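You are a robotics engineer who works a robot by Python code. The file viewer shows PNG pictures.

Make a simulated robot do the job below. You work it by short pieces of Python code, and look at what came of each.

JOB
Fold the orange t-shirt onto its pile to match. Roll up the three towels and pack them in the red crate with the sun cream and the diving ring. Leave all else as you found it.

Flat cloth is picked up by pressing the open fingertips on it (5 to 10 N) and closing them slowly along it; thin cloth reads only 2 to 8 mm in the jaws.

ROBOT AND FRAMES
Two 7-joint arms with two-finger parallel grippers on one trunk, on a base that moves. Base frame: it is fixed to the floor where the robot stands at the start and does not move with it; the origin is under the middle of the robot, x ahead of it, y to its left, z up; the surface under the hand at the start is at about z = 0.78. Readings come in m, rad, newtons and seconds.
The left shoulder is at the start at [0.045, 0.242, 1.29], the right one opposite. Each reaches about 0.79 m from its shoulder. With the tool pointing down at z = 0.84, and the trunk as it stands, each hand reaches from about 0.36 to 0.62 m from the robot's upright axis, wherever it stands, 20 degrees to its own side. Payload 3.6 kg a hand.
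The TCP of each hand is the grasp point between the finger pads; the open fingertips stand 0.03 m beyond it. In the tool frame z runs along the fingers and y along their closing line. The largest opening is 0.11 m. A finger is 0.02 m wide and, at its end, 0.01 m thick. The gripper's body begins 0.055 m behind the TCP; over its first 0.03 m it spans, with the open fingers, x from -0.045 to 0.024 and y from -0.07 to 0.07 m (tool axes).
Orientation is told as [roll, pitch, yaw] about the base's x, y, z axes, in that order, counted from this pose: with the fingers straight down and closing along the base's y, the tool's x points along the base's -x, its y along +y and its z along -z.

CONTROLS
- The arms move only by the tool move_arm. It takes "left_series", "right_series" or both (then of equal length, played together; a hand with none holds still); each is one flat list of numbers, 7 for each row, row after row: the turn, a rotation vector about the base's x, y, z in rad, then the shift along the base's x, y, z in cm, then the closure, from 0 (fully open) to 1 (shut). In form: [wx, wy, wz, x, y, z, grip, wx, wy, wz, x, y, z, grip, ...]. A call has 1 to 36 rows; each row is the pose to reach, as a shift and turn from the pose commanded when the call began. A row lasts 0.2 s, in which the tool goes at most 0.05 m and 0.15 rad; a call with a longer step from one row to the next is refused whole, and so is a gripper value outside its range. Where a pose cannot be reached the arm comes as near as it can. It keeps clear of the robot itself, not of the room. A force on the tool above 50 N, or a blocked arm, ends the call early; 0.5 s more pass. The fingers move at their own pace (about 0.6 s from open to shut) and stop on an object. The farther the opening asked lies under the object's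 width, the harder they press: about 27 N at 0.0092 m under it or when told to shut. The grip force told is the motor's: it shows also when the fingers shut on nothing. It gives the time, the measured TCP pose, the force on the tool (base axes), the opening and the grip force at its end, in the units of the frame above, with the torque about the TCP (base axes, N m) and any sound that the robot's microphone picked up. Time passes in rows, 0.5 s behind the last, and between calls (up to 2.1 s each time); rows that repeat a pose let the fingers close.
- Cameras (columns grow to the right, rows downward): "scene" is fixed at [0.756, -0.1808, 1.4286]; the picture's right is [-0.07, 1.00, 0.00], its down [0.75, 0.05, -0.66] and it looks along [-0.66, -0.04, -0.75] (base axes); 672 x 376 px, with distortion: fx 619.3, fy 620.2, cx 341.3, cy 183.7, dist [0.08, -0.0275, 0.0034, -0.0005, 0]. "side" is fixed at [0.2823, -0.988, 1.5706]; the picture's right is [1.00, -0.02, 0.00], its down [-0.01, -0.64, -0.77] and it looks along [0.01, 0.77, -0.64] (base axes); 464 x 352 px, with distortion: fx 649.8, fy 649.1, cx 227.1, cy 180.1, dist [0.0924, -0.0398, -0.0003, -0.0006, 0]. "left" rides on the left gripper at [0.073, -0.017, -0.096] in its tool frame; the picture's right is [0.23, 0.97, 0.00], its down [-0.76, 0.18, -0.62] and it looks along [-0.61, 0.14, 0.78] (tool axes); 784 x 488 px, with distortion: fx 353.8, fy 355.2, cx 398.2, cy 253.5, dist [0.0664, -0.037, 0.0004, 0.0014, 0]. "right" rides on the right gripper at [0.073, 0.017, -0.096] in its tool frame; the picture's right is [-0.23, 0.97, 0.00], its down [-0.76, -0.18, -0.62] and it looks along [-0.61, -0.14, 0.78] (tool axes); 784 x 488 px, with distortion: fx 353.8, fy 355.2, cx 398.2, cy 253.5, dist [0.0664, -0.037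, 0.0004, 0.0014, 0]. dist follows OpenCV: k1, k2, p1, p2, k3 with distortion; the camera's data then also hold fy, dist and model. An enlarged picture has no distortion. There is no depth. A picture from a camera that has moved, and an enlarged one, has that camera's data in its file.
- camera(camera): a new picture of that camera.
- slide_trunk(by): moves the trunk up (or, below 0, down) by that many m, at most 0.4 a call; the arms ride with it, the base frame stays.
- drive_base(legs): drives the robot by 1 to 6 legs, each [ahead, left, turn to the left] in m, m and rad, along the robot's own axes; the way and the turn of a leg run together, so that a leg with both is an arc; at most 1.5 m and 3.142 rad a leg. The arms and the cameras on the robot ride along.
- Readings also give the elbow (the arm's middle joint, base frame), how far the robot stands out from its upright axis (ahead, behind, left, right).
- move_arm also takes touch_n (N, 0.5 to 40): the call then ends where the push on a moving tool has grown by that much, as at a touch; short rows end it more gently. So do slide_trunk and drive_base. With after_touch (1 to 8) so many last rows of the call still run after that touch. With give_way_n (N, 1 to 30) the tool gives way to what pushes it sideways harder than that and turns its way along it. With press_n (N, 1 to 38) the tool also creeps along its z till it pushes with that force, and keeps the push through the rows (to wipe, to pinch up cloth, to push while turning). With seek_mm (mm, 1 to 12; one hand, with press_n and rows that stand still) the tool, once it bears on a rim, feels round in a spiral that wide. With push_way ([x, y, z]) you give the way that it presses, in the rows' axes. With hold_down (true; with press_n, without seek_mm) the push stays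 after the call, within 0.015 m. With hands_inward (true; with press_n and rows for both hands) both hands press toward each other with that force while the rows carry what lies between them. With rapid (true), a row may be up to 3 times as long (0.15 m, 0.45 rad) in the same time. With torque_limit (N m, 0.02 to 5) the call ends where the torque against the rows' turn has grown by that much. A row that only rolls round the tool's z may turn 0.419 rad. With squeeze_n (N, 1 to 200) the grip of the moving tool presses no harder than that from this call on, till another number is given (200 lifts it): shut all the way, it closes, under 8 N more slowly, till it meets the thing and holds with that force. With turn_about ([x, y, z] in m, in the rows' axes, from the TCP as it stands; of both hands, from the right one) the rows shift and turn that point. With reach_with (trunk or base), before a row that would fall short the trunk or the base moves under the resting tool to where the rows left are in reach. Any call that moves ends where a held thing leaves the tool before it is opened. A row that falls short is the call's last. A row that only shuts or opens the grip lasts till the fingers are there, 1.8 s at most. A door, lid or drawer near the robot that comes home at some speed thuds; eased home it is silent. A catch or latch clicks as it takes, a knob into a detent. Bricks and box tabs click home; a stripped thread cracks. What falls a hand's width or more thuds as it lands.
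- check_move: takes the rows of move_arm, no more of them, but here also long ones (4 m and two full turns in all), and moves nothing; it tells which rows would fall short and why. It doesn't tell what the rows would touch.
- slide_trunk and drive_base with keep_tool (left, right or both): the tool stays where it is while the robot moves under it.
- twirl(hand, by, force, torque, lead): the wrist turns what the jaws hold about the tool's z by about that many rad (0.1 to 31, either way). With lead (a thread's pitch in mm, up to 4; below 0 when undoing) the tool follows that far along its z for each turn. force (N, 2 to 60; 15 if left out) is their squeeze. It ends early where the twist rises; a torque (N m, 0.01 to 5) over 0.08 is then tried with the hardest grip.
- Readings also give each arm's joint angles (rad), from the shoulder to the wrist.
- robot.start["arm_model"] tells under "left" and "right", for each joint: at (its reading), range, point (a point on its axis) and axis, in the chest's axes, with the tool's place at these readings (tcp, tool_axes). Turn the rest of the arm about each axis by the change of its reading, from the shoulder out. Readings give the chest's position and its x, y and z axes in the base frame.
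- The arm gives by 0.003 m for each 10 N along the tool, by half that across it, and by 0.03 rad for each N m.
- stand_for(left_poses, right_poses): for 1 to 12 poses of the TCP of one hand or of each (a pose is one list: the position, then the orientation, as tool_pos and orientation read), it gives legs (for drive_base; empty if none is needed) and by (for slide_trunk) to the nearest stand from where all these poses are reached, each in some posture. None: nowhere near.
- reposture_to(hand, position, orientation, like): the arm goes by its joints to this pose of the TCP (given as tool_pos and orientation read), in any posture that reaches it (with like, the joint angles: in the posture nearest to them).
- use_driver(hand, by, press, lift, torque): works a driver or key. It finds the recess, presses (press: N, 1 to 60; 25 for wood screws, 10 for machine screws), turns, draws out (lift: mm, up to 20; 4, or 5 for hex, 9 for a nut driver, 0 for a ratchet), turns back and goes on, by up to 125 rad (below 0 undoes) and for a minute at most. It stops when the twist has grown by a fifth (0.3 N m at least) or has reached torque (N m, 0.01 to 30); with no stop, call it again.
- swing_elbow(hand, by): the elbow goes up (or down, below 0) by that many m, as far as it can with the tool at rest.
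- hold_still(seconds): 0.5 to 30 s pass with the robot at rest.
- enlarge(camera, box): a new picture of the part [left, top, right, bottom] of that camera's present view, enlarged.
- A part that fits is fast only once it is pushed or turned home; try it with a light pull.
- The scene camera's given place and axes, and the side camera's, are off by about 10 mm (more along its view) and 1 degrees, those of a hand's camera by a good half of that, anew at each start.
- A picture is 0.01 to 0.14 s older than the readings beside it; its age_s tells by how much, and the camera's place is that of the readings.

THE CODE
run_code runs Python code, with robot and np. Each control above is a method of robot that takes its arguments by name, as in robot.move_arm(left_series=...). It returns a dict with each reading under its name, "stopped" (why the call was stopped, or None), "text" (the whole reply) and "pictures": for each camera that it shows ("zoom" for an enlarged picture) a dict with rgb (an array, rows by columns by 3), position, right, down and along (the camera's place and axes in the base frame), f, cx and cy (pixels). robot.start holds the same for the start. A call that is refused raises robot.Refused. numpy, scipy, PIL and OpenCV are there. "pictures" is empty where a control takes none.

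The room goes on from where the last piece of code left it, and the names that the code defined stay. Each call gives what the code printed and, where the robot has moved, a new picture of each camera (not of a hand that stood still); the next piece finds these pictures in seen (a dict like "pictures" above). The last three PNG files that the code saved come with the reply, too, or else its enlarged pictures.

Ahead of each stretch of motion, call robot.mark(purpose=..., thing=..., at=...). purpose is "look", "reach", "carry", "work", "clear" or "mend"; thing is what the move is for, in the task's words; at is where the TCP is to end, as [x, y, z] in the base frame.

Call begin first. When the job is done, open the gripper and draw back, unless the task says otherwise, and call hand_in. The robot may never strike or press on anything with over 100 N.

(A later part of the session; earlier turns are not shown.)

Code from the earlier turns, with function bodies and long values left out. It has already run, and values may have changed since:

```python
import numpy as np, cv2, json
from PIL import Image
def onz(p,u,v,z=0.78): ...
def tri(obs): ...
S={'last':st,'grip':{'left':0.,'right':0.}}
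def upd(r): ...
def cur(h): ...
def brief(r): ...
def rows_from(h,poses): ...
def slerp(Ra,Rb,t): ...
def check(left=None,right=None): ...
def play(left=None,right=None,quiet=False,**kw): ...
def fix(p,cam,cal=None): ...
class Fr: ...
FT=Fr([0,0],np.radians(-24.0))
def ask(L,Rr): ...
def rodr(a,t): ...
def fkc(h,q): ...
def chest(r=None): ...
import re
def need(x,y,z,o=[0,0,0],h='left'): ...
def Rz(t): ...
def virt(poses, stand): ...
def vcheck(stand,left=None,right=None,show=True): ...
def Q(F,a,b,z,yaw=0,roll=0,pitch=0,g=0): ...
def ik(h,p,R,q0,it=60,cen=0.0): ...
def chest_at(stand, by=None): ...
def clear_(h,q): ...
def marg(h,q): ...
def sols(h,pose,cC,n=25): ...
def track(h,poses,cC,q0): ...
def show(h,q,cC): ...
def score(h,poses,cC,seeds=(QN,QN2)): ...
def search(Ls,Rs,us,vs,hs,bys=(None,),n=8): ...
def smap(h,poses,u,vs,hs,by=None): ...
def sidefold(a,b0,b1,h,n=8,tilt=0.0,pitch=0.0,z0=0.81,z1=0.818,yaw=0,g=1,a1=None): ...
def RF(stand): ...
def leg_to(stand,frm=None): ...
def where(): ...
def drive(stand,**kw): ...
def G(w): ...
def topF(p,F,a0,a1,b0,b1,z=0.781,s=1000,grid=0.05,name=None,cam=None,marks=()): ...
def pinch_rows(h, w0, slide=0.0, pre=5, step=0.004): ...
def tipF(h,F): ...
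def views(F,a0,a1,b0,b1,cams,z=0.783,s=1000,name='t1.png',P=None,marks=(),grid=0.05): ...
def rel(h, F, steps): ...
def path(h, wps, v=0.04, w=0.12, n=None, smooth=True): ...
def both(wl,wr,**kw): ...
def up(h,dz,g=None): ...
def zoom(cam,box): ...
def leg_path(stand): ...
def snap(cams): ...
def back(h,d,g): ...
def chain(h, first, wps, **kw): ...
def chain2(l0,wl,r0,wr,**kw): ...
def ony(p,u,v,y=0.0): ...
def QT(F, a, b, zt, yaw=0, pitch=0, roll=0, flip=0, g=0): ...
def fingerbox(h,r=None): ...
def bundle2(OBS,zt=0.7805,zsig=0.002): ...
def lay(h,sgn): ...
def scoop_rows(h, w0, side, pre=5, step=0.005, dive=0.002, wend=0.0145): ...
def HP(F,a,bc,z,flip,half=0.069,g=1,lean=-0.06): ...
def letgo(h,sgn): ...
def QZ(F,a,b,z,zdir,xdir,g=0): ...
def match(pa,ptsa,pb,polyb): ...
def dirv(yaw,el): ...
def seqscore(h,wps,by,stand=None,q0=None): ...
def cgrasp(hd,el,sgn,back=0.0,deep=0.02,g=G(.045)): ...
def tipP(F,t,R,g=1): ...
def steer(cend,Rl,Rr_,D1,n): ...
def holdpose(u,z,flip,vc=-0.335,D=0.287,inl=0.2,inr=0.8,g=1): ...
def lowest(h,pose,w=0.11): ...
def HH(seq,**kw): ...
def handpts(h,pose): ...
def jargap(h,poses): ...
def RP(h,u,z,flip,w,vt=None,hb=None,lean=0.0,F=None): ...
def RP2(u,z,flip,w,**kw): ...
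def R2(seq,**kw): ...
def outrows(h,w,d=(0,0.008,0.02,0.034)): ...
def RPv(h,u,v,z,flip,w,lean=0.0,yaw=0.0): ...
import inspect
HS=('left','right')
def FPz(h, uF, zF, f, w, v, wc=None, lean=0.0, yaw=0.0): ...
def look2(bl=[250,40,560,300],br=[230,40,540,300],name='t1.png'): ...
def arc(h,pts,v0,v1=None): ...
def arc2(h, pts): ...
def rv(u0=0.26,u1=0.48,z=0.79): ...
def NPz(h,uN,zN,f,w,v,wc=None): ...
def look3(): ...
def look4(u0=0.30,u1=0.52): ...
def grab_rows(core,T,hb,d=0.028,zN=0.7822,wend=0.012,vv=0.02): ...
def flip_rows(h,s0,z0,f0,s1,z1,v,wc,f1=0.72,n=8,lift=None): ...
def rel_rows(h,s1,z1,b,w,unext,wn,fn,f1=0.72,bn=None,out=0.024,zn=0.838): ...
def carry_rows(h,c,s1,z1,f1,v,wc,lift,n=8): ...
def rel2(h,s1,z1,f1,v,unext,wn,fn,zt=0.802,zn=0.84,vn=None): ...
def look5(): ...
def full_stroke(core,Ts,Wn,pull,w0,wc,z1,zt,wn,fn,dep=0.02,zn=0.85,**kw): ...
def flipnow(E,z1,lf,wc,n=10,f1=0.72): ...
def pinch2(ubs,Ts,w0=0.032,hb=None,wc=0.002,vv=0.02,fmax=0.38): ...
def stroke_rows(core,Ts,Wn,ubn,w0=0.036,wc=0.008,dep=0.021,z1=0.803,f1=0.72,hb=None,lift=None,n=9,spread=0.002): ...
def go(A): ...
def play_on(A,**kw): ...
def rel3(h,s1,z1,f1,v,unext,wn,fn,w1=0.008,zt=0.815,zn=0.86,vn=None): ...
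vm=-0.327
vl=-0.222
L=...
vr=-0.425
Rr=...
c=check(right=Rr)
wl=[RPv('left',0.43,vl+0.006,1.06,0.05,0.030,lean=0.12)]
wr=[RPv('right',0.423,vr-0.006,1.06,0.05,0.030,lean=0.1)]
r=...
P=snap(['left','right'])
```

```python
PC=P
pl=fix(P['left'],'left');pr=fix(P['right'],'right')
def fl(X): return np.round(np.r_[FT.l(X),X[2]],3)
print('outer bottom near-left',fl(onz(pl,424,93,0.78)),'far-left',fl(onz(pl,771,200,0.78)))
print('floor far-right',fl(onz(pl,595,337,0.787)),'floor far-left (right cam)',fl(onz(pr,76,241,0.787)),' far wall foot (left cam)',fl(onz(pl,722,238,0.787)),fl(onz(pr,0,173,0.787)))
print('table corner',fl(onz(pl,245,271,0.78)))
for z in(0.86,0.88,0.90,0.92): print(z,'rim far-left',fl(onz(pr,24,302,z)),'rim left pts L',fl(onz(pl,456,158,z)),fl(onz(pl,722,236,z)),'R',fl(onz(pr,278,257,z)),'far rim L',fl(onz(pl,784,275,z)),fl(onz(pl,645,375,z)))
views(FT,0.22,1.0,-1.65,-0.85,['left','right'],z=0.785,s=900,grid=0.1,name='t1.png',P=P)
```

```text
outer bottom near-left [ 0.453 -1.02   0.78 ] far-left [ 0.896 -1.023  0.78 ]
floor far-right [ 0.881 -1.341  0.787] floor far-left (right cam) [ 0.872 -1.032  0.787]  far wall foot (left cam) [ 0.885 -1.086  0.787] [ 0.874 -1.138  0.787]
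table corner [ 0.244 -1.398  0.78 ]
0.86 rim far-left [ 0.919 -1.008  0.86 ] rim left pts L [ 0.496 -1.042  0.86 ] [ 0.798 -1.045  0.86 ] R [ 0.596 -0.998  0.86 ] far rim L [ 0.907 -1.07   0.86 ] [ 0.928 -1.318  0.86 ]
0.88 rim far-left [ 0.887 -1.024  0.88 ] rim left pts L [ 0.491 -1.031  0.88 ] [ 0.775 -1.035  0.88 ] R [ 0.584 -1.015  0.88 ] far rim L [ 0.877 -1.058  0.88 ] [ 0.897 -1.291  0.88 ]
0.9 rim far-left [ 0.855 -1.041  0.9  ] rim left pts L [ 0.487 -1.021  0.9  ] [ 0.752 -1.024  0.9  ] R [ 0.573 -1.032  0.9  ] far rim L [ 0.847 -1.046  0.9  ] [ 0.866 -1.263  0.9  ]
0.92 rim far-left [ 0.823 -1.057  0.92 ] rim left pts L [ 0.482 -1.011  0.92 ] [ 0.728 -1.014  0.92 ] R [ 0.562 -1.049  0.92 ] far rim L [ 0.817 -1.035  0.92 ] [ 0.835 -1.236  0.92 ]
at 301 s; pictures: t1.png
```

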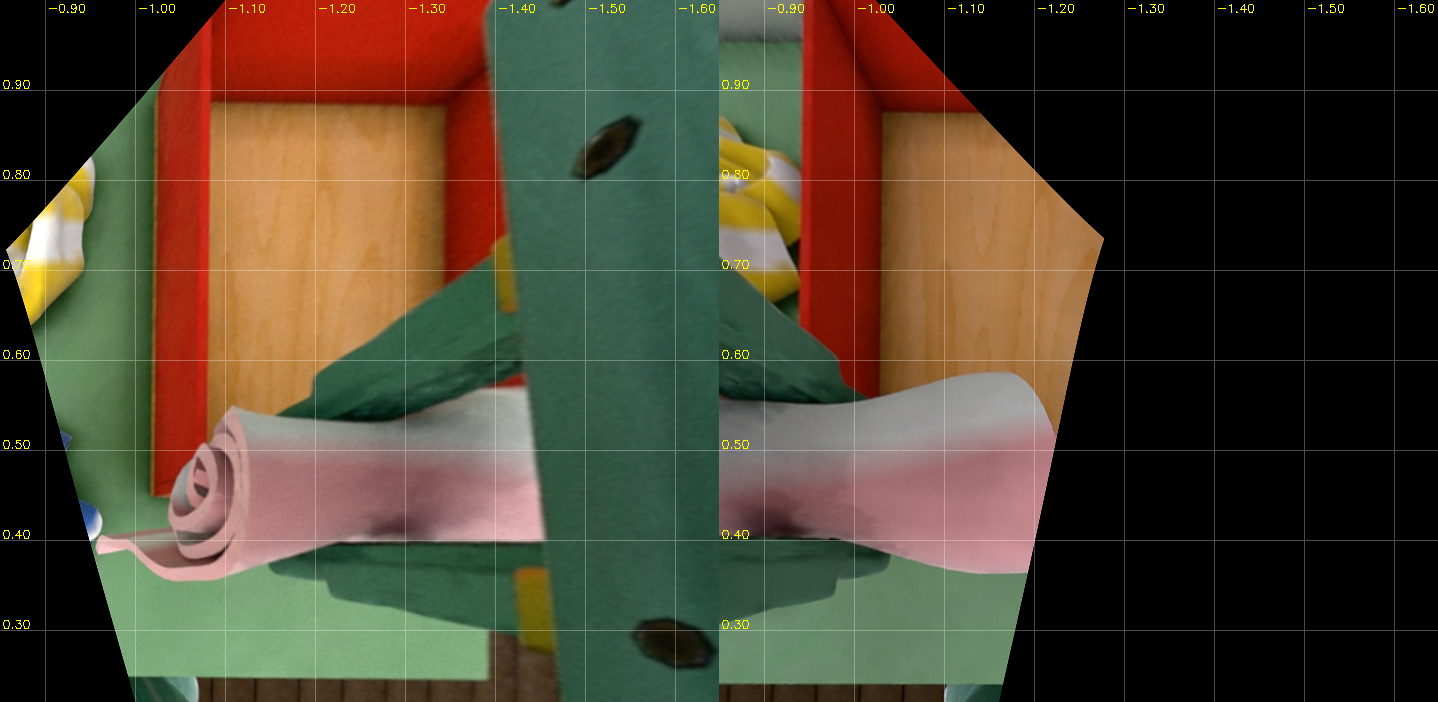

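```python
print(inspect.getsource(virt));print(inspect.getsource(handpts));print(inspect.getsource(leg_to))
tl=tipF('left',FT);tr=tipF('right',FT);print(tl,tr,np.linalg.norm(tl-tr))
HH2=0.1075
def RH(uc,vc,z,psi,f,w,ll=0.12,lr=0.1,hh=None,dz=0.0):
    # both hands on a roll whose forward side points along psi
    hh=HH2 if hh is None else hh
    F=type(FT)(FT.w(uc,vc,0)[:2],FT.th+psi)
    return (QT(F,0,hh,z+dz,-np.pi/2,-ll,flip=f,g=G(w)),QT(F,0,-hh,z-dz,np.pi/2,-lr,flip=f,g=G(w)))
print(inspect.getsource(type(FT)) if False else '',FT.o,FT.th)
print(RH(0.43,-1.09,1.06,0,0.05,0.03)[0][0],cur('left')[0])
```

```text
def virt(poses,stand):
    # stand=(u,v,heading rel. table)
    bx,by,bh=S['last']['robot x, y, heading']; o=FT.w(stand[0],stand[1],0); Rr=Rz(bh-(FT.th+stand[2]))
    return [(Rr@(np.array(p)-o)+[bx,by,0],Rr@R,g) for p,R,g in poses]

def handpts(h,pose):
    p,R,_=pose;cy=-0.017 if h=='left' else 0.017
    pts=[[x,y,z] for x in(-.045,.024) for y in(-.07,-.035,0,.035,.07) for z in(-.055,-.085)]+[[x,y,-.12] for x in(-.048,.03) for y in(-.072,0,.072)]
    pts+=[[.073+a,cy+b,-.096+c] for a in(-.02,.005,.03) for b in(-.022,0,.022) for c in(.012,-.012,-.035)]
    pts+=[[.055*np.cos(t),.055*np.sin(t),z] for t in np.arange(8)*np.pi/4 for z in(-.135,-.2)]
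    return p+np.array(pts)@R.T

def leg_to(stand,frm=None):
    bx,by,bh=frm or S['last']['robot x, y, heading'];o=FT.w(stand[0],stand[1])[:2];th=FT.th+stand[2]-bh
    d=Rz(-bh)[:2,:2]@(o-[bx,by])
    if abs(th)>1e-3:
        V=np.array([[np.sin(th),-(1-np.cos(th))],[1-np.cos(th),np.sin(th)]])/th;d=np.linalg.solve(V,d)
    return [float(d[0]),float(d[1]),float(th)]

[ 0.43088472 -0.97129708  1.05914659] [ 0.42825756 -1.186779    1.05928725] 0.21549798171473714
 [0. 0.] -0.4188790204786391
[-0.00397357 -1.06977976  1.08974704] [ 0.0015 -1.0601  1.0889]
at 301 s; pictures: none, as the robot has not moved
```

```python
def turnpath(stand,vc,uc=0.635,ll=0.18,lr=-0.15,f=0.35,n=8,psi1=np.pi/2,zend=0.808):
    u0=stand[0]+0.513*np.cos(stand[2]);v0=stand[1]+0.513*np.sin(stand[2])+0.025;out=[]
    for t in np.arange(1,n+1)/n:
        out.append(RH(u0+(uc-u0)*t,v0+(vc-v0)*t,1.05-0.05*t,stand[2]+(psi1-stand[2])*t,0.05,0.03,0.12+(ll-0.12)*t,0.1+(lr-0.1)*t))
    for t in(0.33,0.66,1): out.append(RH(uc,vc,1.0+(zend-1.0)*t,psi1,0.05+(f-0.05)*t,0.03,ll,lr))
    return [o[0] for o in out],[o[1] for o in out]
for st in [(0.04,-1.12,0),(0.04,-1.12,0.2),(0.04,-1.12,-0.2),(0.0,-1.2,0.0),(-0.03,-1.3,0.2)]:
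    for vc in(-1.29,-1.125):
        L,Rr=turnpath(st,vc);print(vc,end=' ');vcheck(st,L,Rr)
```

```text
-1.29 [ 0.04 -1.12  0.  ] left hand would fall short: row 8 (row 8: the arm would meet the other arm; short by 0.003 m and 0.017 rad; another posture of the arm reaches the last pose)
right hand would fall short: row 11 (row 11: the arm is stretched; short by 0.006 m and 0.017 rad; the last pose is in reach with the trunk moved by -0.1 m)
-1.125 [ 0.04 -1.12  0.  ] right hand would fall short: row 6, 7, 8, 9, 10, 11 (row 6: the arm is stretched; short by 0.026 m and 0.209 rad; the last pose is in reach with the trunk moved by -0.15 m)
-1.29 [ 0.04 -1.12  0.2 ] left hand would fall short: row 8, 9, 10 (row 8: joint 2 at its end (1 is at the shoulder); short by 0.048 m and 0.14 rad; another posture of the arm reaches the last pose)
-1.125 [ 0.04 -1.12  0.2 ] right hand would fall short: row 11 (row 11: the arm is stretched; short by 0.032 m and 0.052 rad; the last pose is in reach with the trunk moved by -0.15 m)
-1.29 [ 0.04 -1.12 -0.2 ] left hand would fall short: row 8, 9 (row 8: the arm would meet the other arm; short by 0.022 m and 0.122 rad; another posture of the arm reaches the last pose)
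right hand would fall short: row 5, 6, 7, 8, 9, 10, 11 (row 5: joint 4 at its end (1 is at the shoulder); short by 0.016 m and 0.105 rad; the last pose is in reach with the trunk moved by -0.15 m)
-1.125 [ 0.04 -1.12 -0.2 ] right hand would fall short: row 4, 5, 6, 7, 8, 9, 10, 11 (row 4: the arm is stretched; short by 0.007 m and 0.035 rad; no clear posture reaches the last pose from here; it does with the base 0.141 m ahead and 0.141 to the left)
-1.29 [ 0.  -1.2  0. ] left hand would fall short: row 8 (row 8: the arm would meet the other arm; short by 0.015 m and 0.07 rad; another posture of the arm reaches the last pose)
right hand would fall short: row 5, 6, 7, 8, 9, 10, 11 (row 5: the arm is stretched; short by 0.013 m and 0.087 rad; the last pose is in reach with the trunk moved by -0.15 m)
-1.125 [ 0.  -1.2  0. ] right hand would fall short: row 4, 5, 6, 7, 8, 9, 10, 11 (row 4: the arm is stretched; short by 0.017 m and 0.087 rad; no clear posture reaches the last pose from here; it does with the base 0.141 m ahead and 0.141 to the left)
-1.29 [-0.03 -1.3   0.2 ] left hand would fall short: row 8 (row 8: the arm would meet the other arm; short by 0.006 m and 0.035 rad; another posture of the arm reaches the last pose)
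right hand would fall short: row 5, 6, 7, 8, 9, 10, 11 (row 5: the arm is stretched; short by 0.013 m and 0.07 rad; the last pose is in reach with the trunk moved by -0.2 m)
-1.125 [-0.03 -1.3   0.2 ] right hand would fall short: row 4, 5, 6, 7, 8, 9, 10, 11 (row 4: the arm is stretched; short by 0.029 m and 0.14 rad; no clear posture reaches the last pose from here; it does with the base 0.141 m ahead and 0.141 to the left and the trunk moved by -0.15)
at 303 s; pictures: scene, side
```

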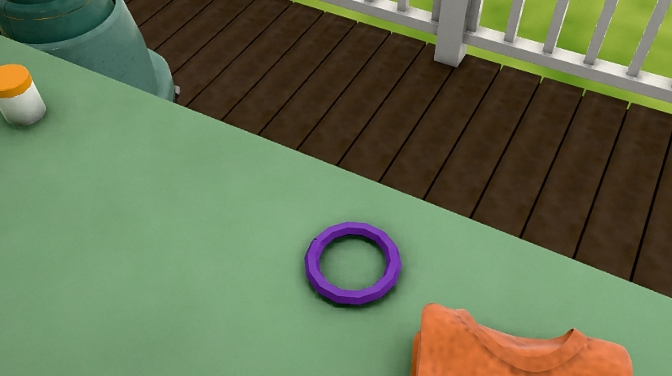

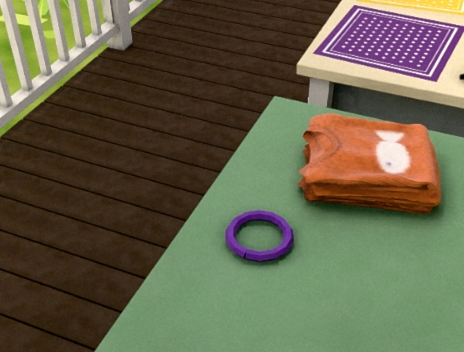

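```python
ps=fix(snap(['scene'])['scene'],'scene')
for uv,z in [((180,89),0.05),((172,78),0.15),((168,62),0.2)]:
    X=onz(ps,*uv,z);print(np.round(np.array(FT.l(X))-np.array(where()[:2]),3))
Image.fromarray(zoom('scene',[60,0,230,120])['rgb']).save('t1.png')
Image.fromarray(zoom('left',[40,0,330,300])['rgb']).save('t2.png')
print(S['last']['stands out'])
```

```text
[-0.301  0.02 ]
[-0.248  0.055]
[-0.26   0.044]
[0.59, 0.32, 0.45, 0.41]
at 303 s; pictures: t1.png, t2.png
```

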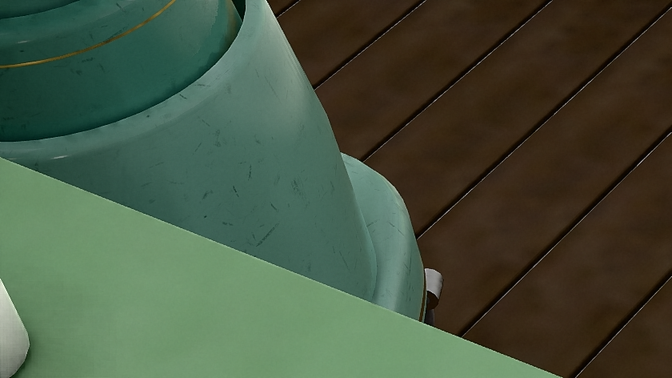

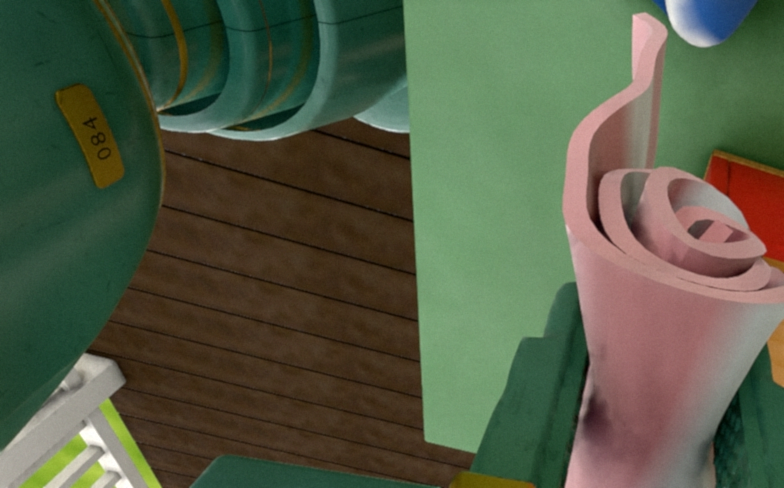

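```python
zz=fix(zoom('left',[40,0,330,300]),'left')
for z in(0.1,0.2,0.3):
    print(z,[np.round(np.array(FT.l(onz(zz,*uv,z)))-np.array(where()[:2]),3) for uv in[(355,118),(380,130),(410,132)]])
def virt2(poses,stand,by):
    c0,C0=chest();c1,C1=chest_at(stand,by);Rr=C0@C1.T
    return [(Rr@(np.array(p)-c1)+c0,Rr@R,g) for p,R,g in poses]
def vcheck2(stand,by,left=None,right=None,show=True):
    kw={}
    if left: kw['left_series']=rows_from('left',virt2(left,stand,by))
    if right: kw['right_series']=rows_from('right',virt2(right,stand,by))
    t=robot.check_move(**kw)['text']
    if show: print(np.round(stand,2),by,re.sub(r'; (with reach_with|the last pose|another posture|no clear)[^)]*','',t)[:420].replace('\n',' | '))
    return 'every row' in t
def RH(uc,vc,z,psi,f,w,ll=0.12,lr=0.1,hh=None,fr=None):
    hh=HH2 if hh is None else hh;fr=f if fr is None else fr
    F=type(FT)(FT.w(uc,vc,0)[:2],FT.th+psi)
    return (QT(F,0,hh,z,-np.pi/2,-ll,flip=f,g=G(w)),QT(F,0,-hh,z,np.pi/2,-lr,flip=fr,g=G(w)))
def turnpath(stand,vc,uc=0.635,ll=0.18,lr=-0.1,f=0.4,fr=0.2,n=8,psi1=np.pi/2,zend=0.808,z0=1.0):
    u0=stand[0]+0.53*np.cos(stand[2]);v0=stand[1]+0.53*np.sin(stand[2])+0.025;out=[]
    for t in np.arange(1,n+1)/n:
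        out.append(RH(u0+(uc-u0)*t,v0+(vc-v0)*t,z0+(0.99-z0)*t,stand[2]+(psi1-stand[2])*t,0.05+(f-0.05)*t,0.03,0.12+(ll-0.12)*t,0.1+(lr-0.1)*t,fr=0.05+(fr-0.05)*t))
    for t in(0.33,0.66,1): out.append(RH(uc,vc,0.99+(zend-0.99)*t,psi1,f,0.03,ll,lr,fr=fr))
    return [o[0] for o in out],[o[1] for o in out]
for st in [(0.04,-1.11,0),(0.04,-1.11,0.08)]:
    for by in(-0.22,-0.26):
        L,Rr=turnpath(st,-1.28);vcheck2(st,by,L,Rr)
```

```text
0.1 [array([-0.061, -0.287]), array([-0.017, -0.296]), array([ 0.038, -0.283])]
0.2 [array([-0.009, -0.239]), array([ 0.031, -0.247]), array([ 0.081, -0.235])]
0.3 [array([ 0.043, -0.191]), array([ 0.079, -0.198]), array([ 0.124, -0.188])]
[ 0.04 -1.11  0.  ] -0.22 every row is in reach
[ 0.04 -1.11  0.  ] -0.26 every row is in reach
[ 0.04 -1.11  0.08] -0.22 every row is in reach
[ 0.04 -1.11  0.08] -0.26 every row is in reach
at 303 s; pictures: scene, side, 642_zoom.png
```

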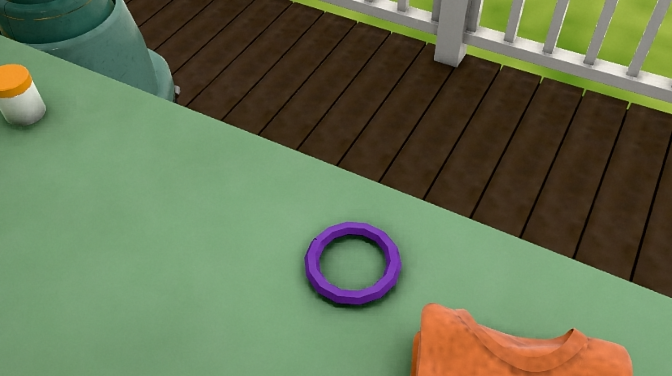

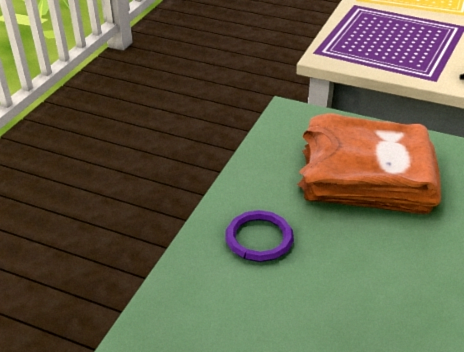

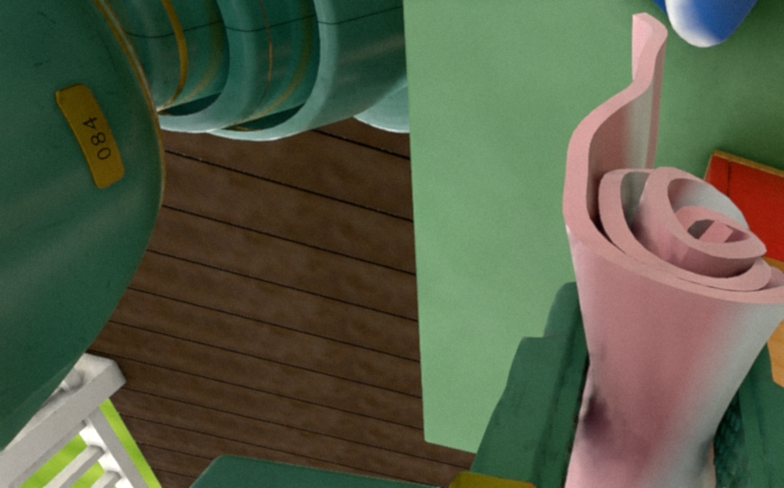

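```python
robot.mark(purpose='carry',thing='pink towel',at=list(FT.w(0.635,-1.27,1.02)))
r=upd(robot.slide_trunk(by=-0.058));brief(r)
r=drive((0.034,-1.11,0.012))
print(tipF('left',FT),tipF('right',FT))
def turn_rows(vc,uc=0.637,ll=0.18,lr=-0.1,f=0.4,fr=0.2,psi1=np.pi/2,z1=0.995,n=14,w=0.03,hh=None):
    tl=tipF('left',FT);tr=tipF('right',FT);c=(tl+tr)/2;d=tl-tr;psi0=np.arctan2(-d[0],d[1]);h0=np.linalg.norm(d)/2;hh=h0 if hh is None else hh
    p0=RH(c[0],c[1],c[2],psi0,0.05,w,hh=h0);out=[]
    # blend from the present orientations
    dR=[cur(h)[1]@p0[i][1].T for i,h in enumerate(HS)]
    for t in np.arange(1,n+1)/n:
        s=0.75*t+0.25*t*t*(3-2*t)
        q=RH(c[0]+(uc-c[0])*s,c[1]+(vc-c[1])*s,c[2]+(z1-c[2])*s,psi0+(psi1-psi0)*s,0.05+(f-0.05)*s,w,0.12+(ll-0.12)*s,0.1+(lr-0.1)*s,fr=0.05+(fr-0.05)*s,hh=h0+(hh-h0)*s)
        qq=[]
        for i in(0,1):
            R=slerp(dR[i],np.eye(3),s)@q[i][1];tip=q[i][0]+0.03*q[i][1][:,2];qq.append((tip-0.03*R[:,2],R,q[i][2]))
        out.append(qq)
    return dict(left=[o[0] for o in out],right=[o[1] for o in out])
A=turn_rows(-1.262)
r=go(A)
P=snap(['left','right'])
```

```text
t 304.6 stopped: None
  left [0.0003, -1.058, 1.033] [-0.058, -0.113, -1.96] F [-1.1, -1.8, 0.3] open 0.0318 g 4.0 elb [-0.0281, -0.7639, 1.156]
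  right [-0.0924, -1.2597, 1.033] [0.049, -0.101, 1.168] F [-0.1, 1.8, -0.9] open 0.0315 g 3.6 elb [-0.317, -1.457, 1.1759]
  base [-0.5276, -0.9779, -0.409] chest [-0.4401, -1.0159, 1.0726] [0.8826, -0.3839, -0.2713] trunk [-0.182, 0.581]
t 307.2 stopped: None
  left [0.1077, -1.1084, 1.0309] [-0.061, -0.114, -1.96] F [-0.7, -1.9, 0.4] open 0.0318 g 4.0 elb [0.0781, -0.814, 1.1552]
  right [0.015, -1.3101, 1.0316] [0.052, -0.099, 1.167] F [0.4, 1.4, -1.0] open 0.0315 g 3.7 elb [-0.2101, -1.5068, 1.1762]
  base [-0.4261, -1.026, -0.409] chest [-0.3325, -1.0658, 1.0724] [0.8823, -0.3838, -0.2725] trunk [-0.183, 0.58]
stand [ 0.028 -1.111  0.01 ]
[ 0.54748875 -0.97222726  1.00115016] [ 0.54496508 -1.18779757  1.00178725]
left hand would fall short: row 14 (row 14: the arm would meet the other arm; short by 0.018 m and 0.087 rad; the last pose is in reach with the trunk moved by -0.1 m; with reach_with the robot looks for a place from which the rows are in reach)
right hand would fall short: row 13, 14 (row 13: the arm is stretched; short by 0.009 m and 0.105 rad; another posture of the arm reaches the last pose; with reach_with the robot looks for a place from which the rows are in reach)
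at 307 s; pictures: scene, right, left, side
```

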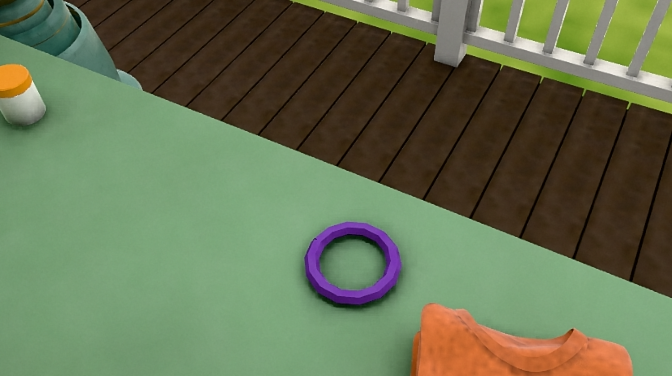

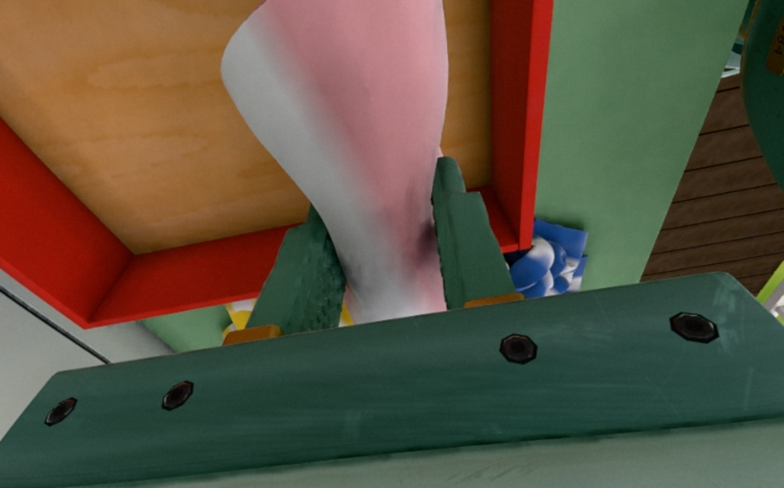

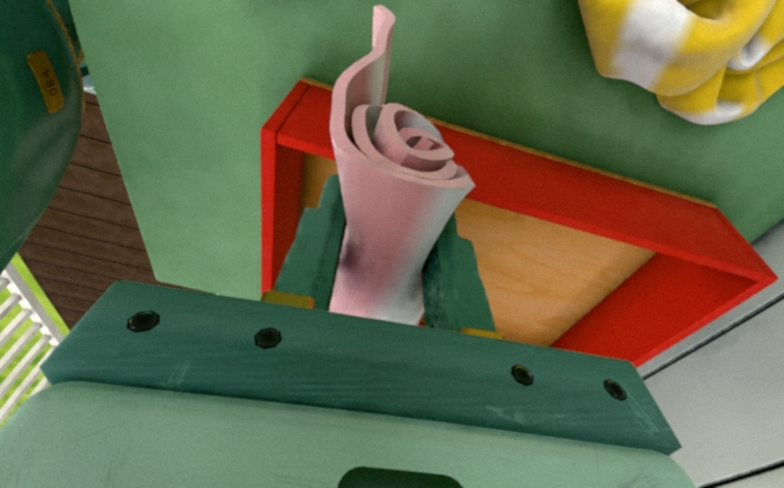

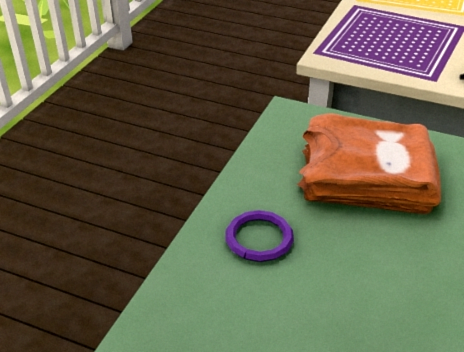

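```python
pl=fix(P['left'],'left');pr=fix(P['right'],'right')
for a,b in [((262,130),(531,249)),((774,281),(84,328))]:
    X,e=tri([(pl,*a),(pr,*b)]);print('rim outer corner',fl(X),e)
print('outer bottom',fl(onz(pl,303,77,0.78)),fl(onz(pl,716,204,0.78)),'floor corners R',fl(onz(pr,135,256,0.787)),fl(onz(pr,491,186,0.787)))
def short(A):
    kw={h+'_series':rows_from(h,A[h]) for h in A};t=robot.check_move(**kw)['text']
    return re.sub(r'; (with reach_with|the last pose|another posture|no clear)[^)]*','',t)[:330].replace('\n',' | ')
def down_rows(vc0,vc1,z0,z1,uc,ll,lr,f,fr,psi0,psi1,n=6,w=0.03,f0=None,fr0=None):
    f0=f if f0 is None else f0;fr0=fr if fr0 is None else fr0
    out=[RH(uc,vc0+(vc1-vc0)*t*t,z0+(z1-z0)*t,psi0+(psi1-psi0)*min(1,2.5*t),f0+(f-f0)*t,w,ll,lr,fr=fr0+(fr-fr0)*t) for t in np.arange(1,n+1)/n]
    return dict(left=[o[0] for o in out],right=[o[1] for o in out])
for kw in [dict(ll=0.2,lr=-0.15,f=0.4,fr=0.15),dict(ll=0.25,lr=-0.2,f=0.45,fr=0.1),dict(ll=0.2,lr=-0.1,f=0.5,fr=0.05),dict(ll=0.25,lr=-0.15,f=0.3,fr=0.0)]:
  for p1 in(1.42,np.pi/2):
    A=turn_rows(-1.258,uc=0.632,psi1=p1,z1=0.985,**kw);B=down_rows(-1.258,-1.29,0.985,0.81,0.632,psi0=p1,psi1=np.pi/2,**kw)
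    print(kw,round(p1,2),short({h:A[h]+B[h] for h in HS}))
```

```text
rim outer corner [ 0.448 -1.022  0.887] [0.004, 0.004]
rim outer corner [ 0.89  -1.027  0.886] [0.0033, 0.0033]
outer bottom [ 0.452 -1.02   0.78 ] [ 0.898 -1.024  0.78 ] floor corners R [ 0.878 -1.031  0.787] [ 0.454 -1.026  0.787]
{'ll': 0.2, 'lr': -0.15, 'f': 0.4, 'fr': 0.15} 1.42 every row is in reach
{'ll': 0.2, 'lr': -0.15, 'f': 0.4, 'fr': 0.15} 1.57 every row is in reach
{'ll': 0.25, 'lr': -0.2, 'f': 0.45, 'fr': 0.1} 1.42 every row is in reach
{'ll': 0.25, 'lr': -0.2, 'f': 0.45, 'fr': 0.1} 1.57 every row is in reach
{'ll': 0.2, 'lr': -0.1, 'f': 0.5, 'fr': 0.05} 1.42 every row is in reach
{'ll': 0.2, 'lr': -0.1, 'f': 0.5, 'fr': 0.05} 1.57 every row is in reach
{'ll': 0.25, 'lr': -0.15, 'f': 0.3, 'fr': 0.0} 1.42 every row is in reach
{'ll': 0.25, 'lr': -0.15, 'f': 0.3, 'fr': 0.0} 1.57 every row is in reach
at 309 s; pictures: scene, side
```

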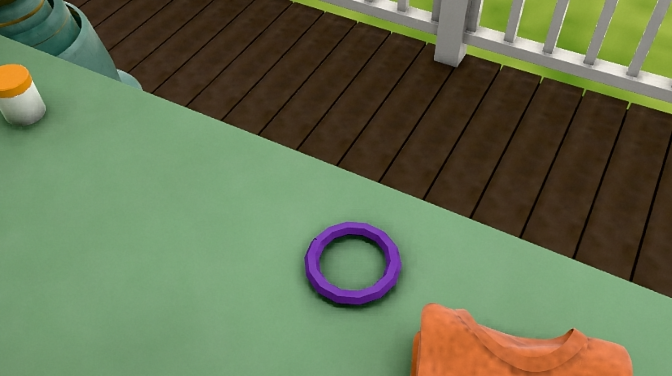

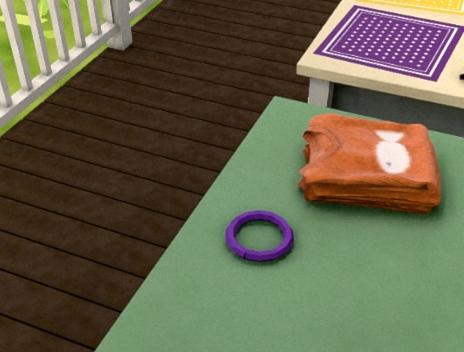

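```python
CR=dict(u0=0.448,u1=0.892,v0=-1.351,v1=-1.021,top=0.887,t=0.010)
def densehand(h,pose,w=None):
    p,R,g=pose;w=0.11*(1-g) if w is None else w;cy=-0.017 if h=='left' else 0.017
    def box(x0,x1,y0,y1,z0,z1,s=0.008):
        return np.array(np.meshgrid(*[np.linspace(a,b,max(2,int((b-a)/s)+1)) for a,b in((x0,x1),(y0,y1),(z0,z1))])).reshape(3,-1).T
    pts=[box(-.045,.024,-.07,.07,-.085,-.055),box(-.048,.03,-.072,.072,-.125,-.085),box(.053,.103,cy-.022,cy+.022,-.131,-.084),box(.03,.06,cy-.012,cy+.012,-.14,-.115),box(-.06,.06,-.06,.06,-.22,-.135,0.015)]
    for s in(1,-1):
        a,b=sorted((s*w/2,s*(w/2+0.011)));pts.append(box(-.01,.01,a,b,0.008,0.03,0.005))
        a,b=sorted((s*w/2,s*(w/2+0.019)));pts.append(box(-.01,.01,a,b,-0.055,0.008,0.005))
    return p+np.vstack(pts)@R.T
def crategap(h,poses):
    best=9
    for ps_ in poses:
        X=densehand(h,ps_);Q_=X@Rz(FT.th);u,v,z=Q_.T;c=CR;t=c['t']
        for a0,a1,b0,b1 in[(c['u0'],c['u0']+t,c['v0'],c['v1']),(c['u1']-t,c['u1'],c['v0'],c['v1']),(c['u0'],c['u1'],c['v0'],c['v0']+t),(c['u0'],c['u1'],c['v1']-t,c['v1'])]:
            d=np.sqrt(np.maximum(0,np.maximum(a0-u,u-a1))**2+np.maximum(0,np.maximum(b0-v,v-b1))**2+np.maximum(0,z-c['top'])**2);best=min(best,d.min())
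    return round(float(best),3)
kw=dict(ll=0.17,lr=-0.15,f=0.4,fr=0.17);uc=0.638
A=turn_rows(-1.235,uc=uc,psi1=1.42,z1=0.98,**kw)
B=down_rows(-1.235,-1.228,0.98,0.905,uc,psi0=1.42,psi1=np.pi/2,n=3,**kw)
C=[RH(uc,v,z,np.pi/2,kw['f'],0.03,kw['ll'],kw['lr'],fr=kw['fr']) for v,z in[(-1.236,0.886),(-1.249,0.866),(-1.265,0.846),(-1.281,0.828),(-1.293,0.815),(-1.298,0.808)]]
C=dict(left=[c[0] for c in C],right=[c[1] for c in C])
print(short({h:A[h]+B[h]+C[h] for h in HS}),[crategap(h,B[h]+C[h]) for h in HS])
```

```text
every row is in reach [0.013, 0.007]
at 309 s; pictures: scene, side
```

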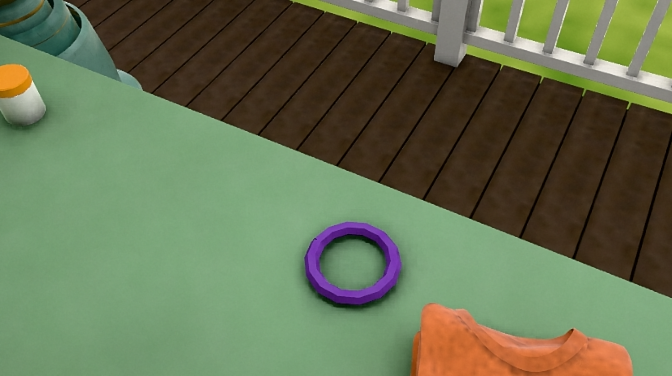

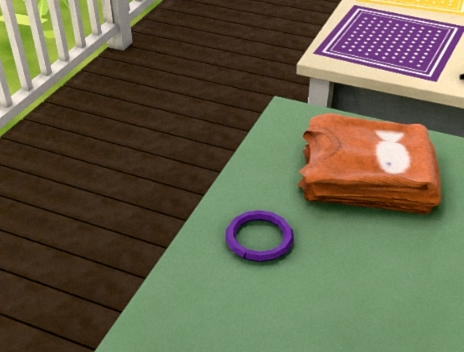

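```python
r=play_on({h:A[h]+B[h] for h in HS})
P=snap(['left','right'])
views(FT,0.40,0.92,-1.42,-0.98,['left','right'],z=0.787,s=1200,grid=0.05,name='t1.png',P=P)
```

```text
t 313.5 stopped: None
  left [-0.0144, -1.3251, 0.9323] [-0.408, -0.156, -0.351] F [0.6, -0.8, 0.6] open 0.031 g 1.6 elb [0.041, -0.9739, 1.188]
  right [0.1793, -1.4186, 0.934] [0.171, 0.15, 2.751] F [-1.1, 0.5, -0.9] open 0.0307 g 1.4 elb [-0.1239, -1.4007, 1.1251]
  base [-0.4263, -1.0259, -0.409] chest [-0.3329, -1.0661, 1.0729] [0.8825, -0.3838, -0.2719] trunk [-0.183, 0.58]
  > left joints allow a turn about the tool's z of: [5.061, -1.745]
  > right joints allow a turn about the tool's z of: [2.967, -2.967]
at 314 s; pictures: scene, right, left, side, t1.png
```

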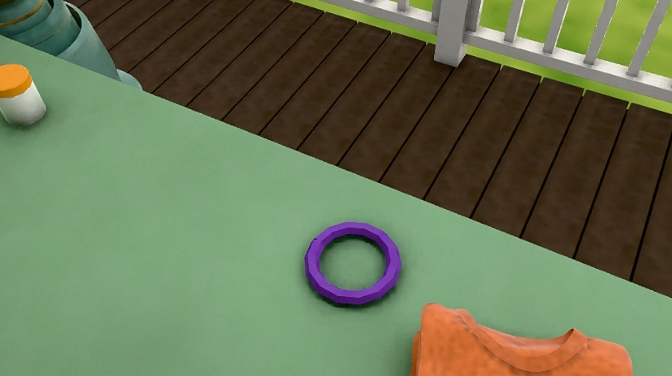

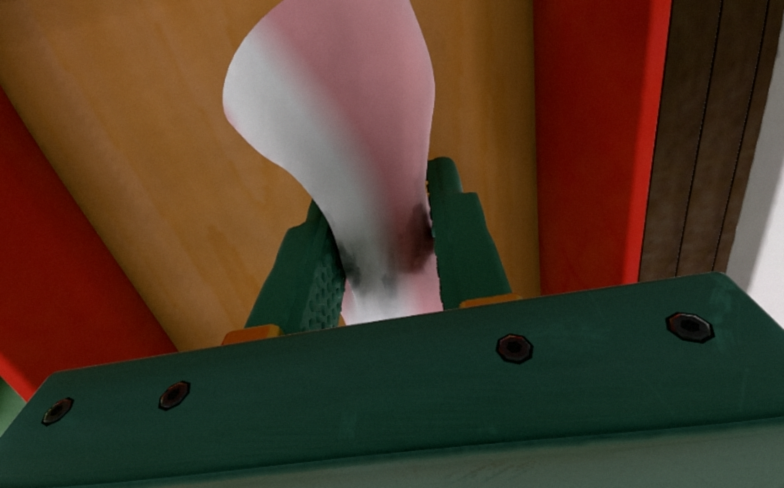

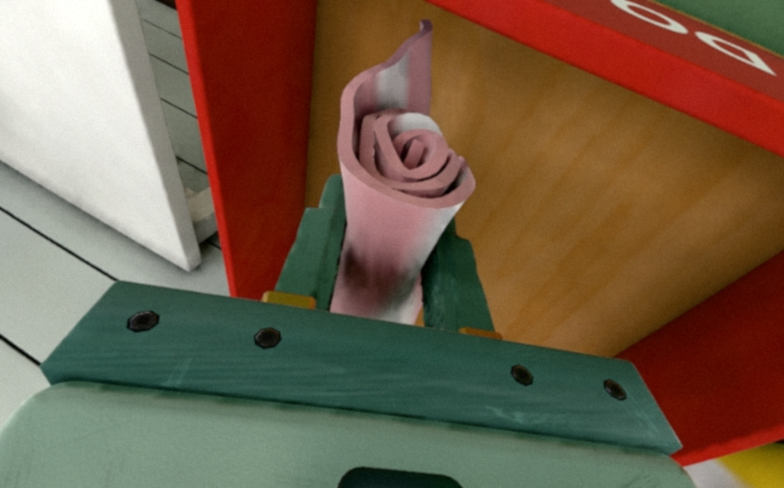

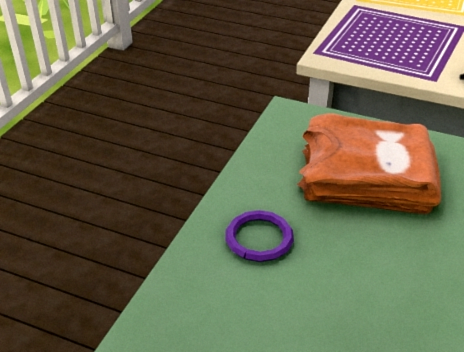

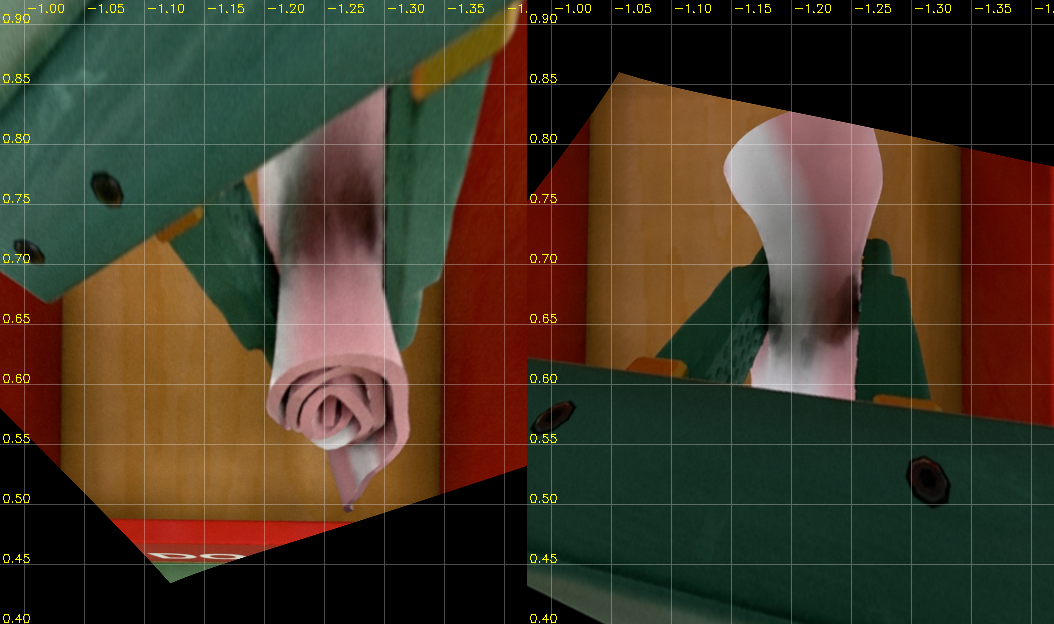

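```python
C=[RH(uc,v,z,np.pi/2,kw['f'],0.03,kw['ll'],kw['lr'],fr=kw['fr']) for v,z in[(-1.236,0.886),(-1.249,0.866),(-1.265,0.846),(-1.281,0.829),(-1.293,0.817),(-1.299,0.810)]]
C=dict(left=[c[0] for c in C],right=[c[1] for c in C])
robot.mark(purpose='carry',thing='pink towel',at=list(FT.w(uc,-1.295,0.84)))
r=go(C)
```

```text
every row is in reach
t 315.2 stopped: None
  left [-0.0439, -1.3902, 0.838] [-0.398, -0.154, -0.352] F [1.0, -1.2, 2.0] open 0.031 g 1.7 elb [0.0161, -1.0511, 1.12]
  right [0.1504, -1.4829, 0.8388] [0.173, 0.141, 2.749] F [-1.5, 1.2, 1.4] open 0.0307 g 1.5 elb [-0.145, -1.458, 1.0821]
  base [-0.4262, -1.0259, -0.409] chest [-0.3329, -1.0661, 1.073] [0.8825, -0.3838, -0.2719] trunk [-0.183, 0.58]
  > left joints allow a turn about the tool's z of: [4.887, -1.571]
  > right joints allow a turn about the tool's z of: [2.967, -3.142]
at 315 s; pictures: scene, right, left, side
```

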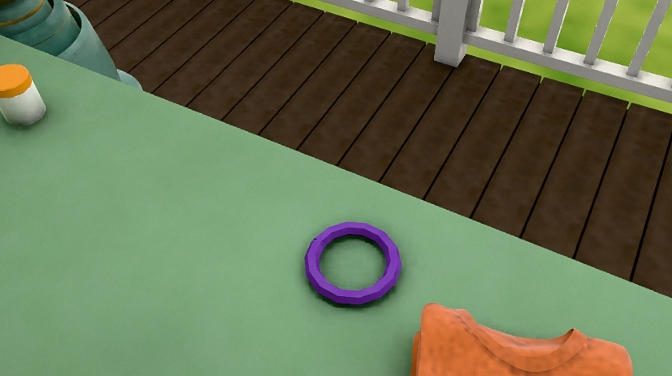

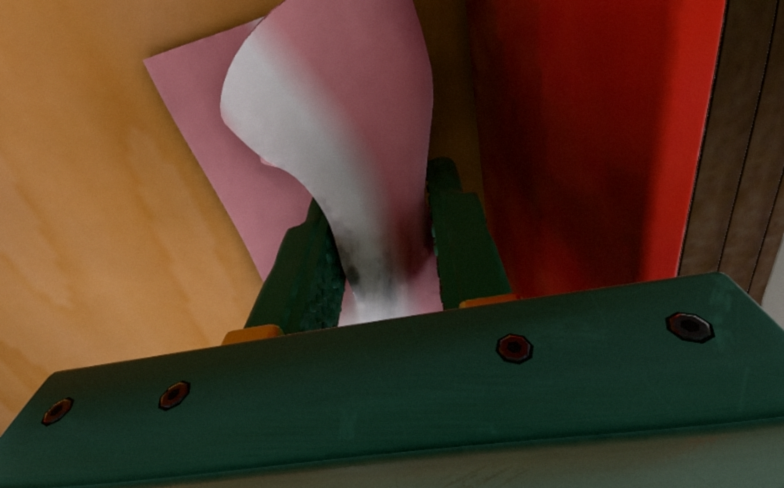

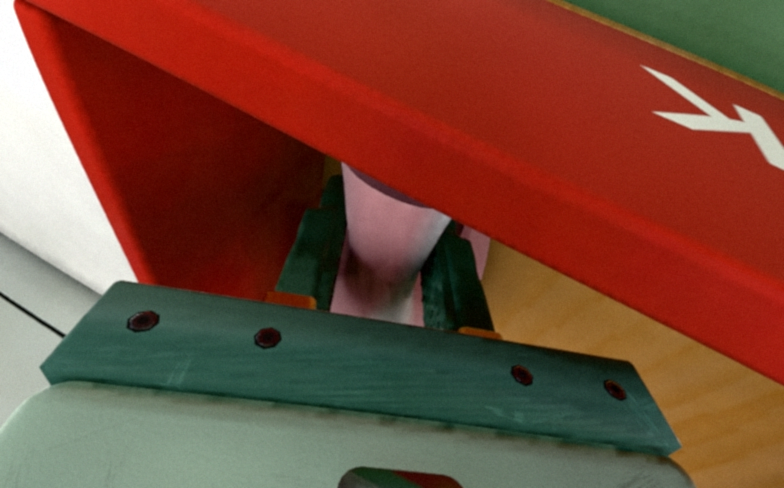

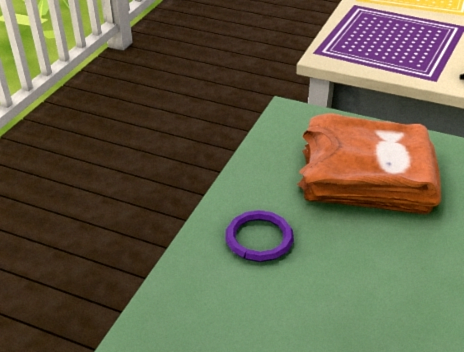

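```python
def rel_crate(uc,vN,zs,kw,wend=0.074,dv=-0.004):
    # vN: wall-side fingertip's inner corner
    out={h:[] for h in HS}
    for w,df,dz,k in[(0.042,0.15,0,0.5),(0.058,0.35,0.001,1),(wend,0.5,0.004,1),(wend+0.006,0.5,0.02,1),(wend+0.008,0.5,0.045,1),(wend+0.008,0.5,0.075,0.5)]:
        for i,h in enumerate(HS):
            f=(kw['f'],kw['fr'])[i]*(1-df);f=max(f,0.12)
            out[h].append(RH(uc,vN+dv*k+w/2*np.cos(f)+dz*np.tan(f)*0.6,zs[i]+dz-w/2*np.sin(f),np.pi/2,f,w,kw['ll'],kw['lr'])[i])
    return out
A=rel_crate(uc,-1.314,(0.816,0.8135),kw)
print([crategap(h,A[h]) for h in HS])
wl=[QT(FT,0.52,-1.22,0.95,-0.15,-0.15,g=G(0.07)),QT(FT,0.49,-1.0,1.02,-0.85,-0.1,g=G(0.05)),QT(FT,0.47,-0.76,1.04,-np.pi/2,0,g=G(0.04))]
wr=[QT(FT,0.73,-1.28,0.94,np.pi-0.1,0.1,g=G(0.07)),QT(FT,0.62,-1.28,1.02,2.4,0,g=G(0.06)),QT(FT,0.53,-1.17,1.05,np.pi/2+0.1,0,g=G(0.05))]
B=chain2(A['left'],wl,A['right'],wr,v=0.045,w=0.135)
print(len(B['left']),[crategap(h,B[h]) for h in HS],short(B))
```

```text
[0.009, 0.007]
19 [0.009, 0.007] every row is in reach
at 315 s; pictures: scene, side
```

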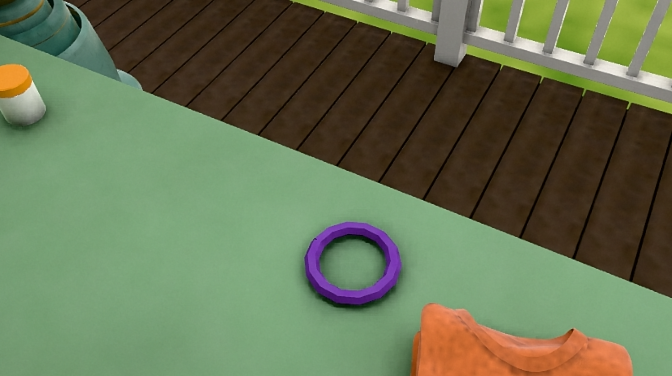

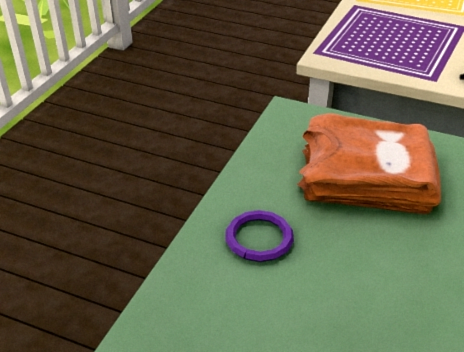

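```python
robot.mark(purpose='clear',thing='pink towel',at=list(FT.w(0.62,-1.25,1.0)))
k=10
r=play(left=B['left'][:k],right=B['right'][:k],quiet=True);print(r['stopped'])
P1=snap(['left','right'])
if not r['stopped']:
    robot.mark(purpose='reach',thing='blue towel',at=list(FT.w(0.47,-0.76,1.07)))
    r=play(left=B['left'][k:],right=B['right'][k:])
P2=snap(['left','right'])
Image.fromarray(np.hstack([P1['left']['rgb'],P1['right']['rgb']])).save('t1.png')
views(FT,0.25,0.95,-1.08,-0.55,['left','right'],z=0.79,s=1300,grid=0.05,name='t2.png',P=P2)
```

```text
None
t 320.4 stopped: None
  left [0.1199, -0.8852, 1.0694] [-0.005, -0.005, -1.986] F [-0.2, -0.6, 0.2] open 0.0402 g 0.1 elb [-0.0171, -0.6418, 1.18]
  right [0.0083, -1.2844, 1.0796] [-0.003, 0.002, 1.246] F [-0.4, -0.2, -0.5] open 0.049 g 0.0 elb [-0.209, -1.4721, 1.224]
  base [-0.4263, -1.0259, -0.409] chest [-0.3329, -1.0656, 1.0726] [0.8824, -0.3838, -0.2722] trunk [-0.183, 0.58]
  > left joints allow a turn about the tool's z of: [2.967, -3.142]
  > right joints allow a turn about the tool's z of: [1.047, -4.887]
at 320 s; pictures: scene, right, left, side, t1.png, t2.png
```

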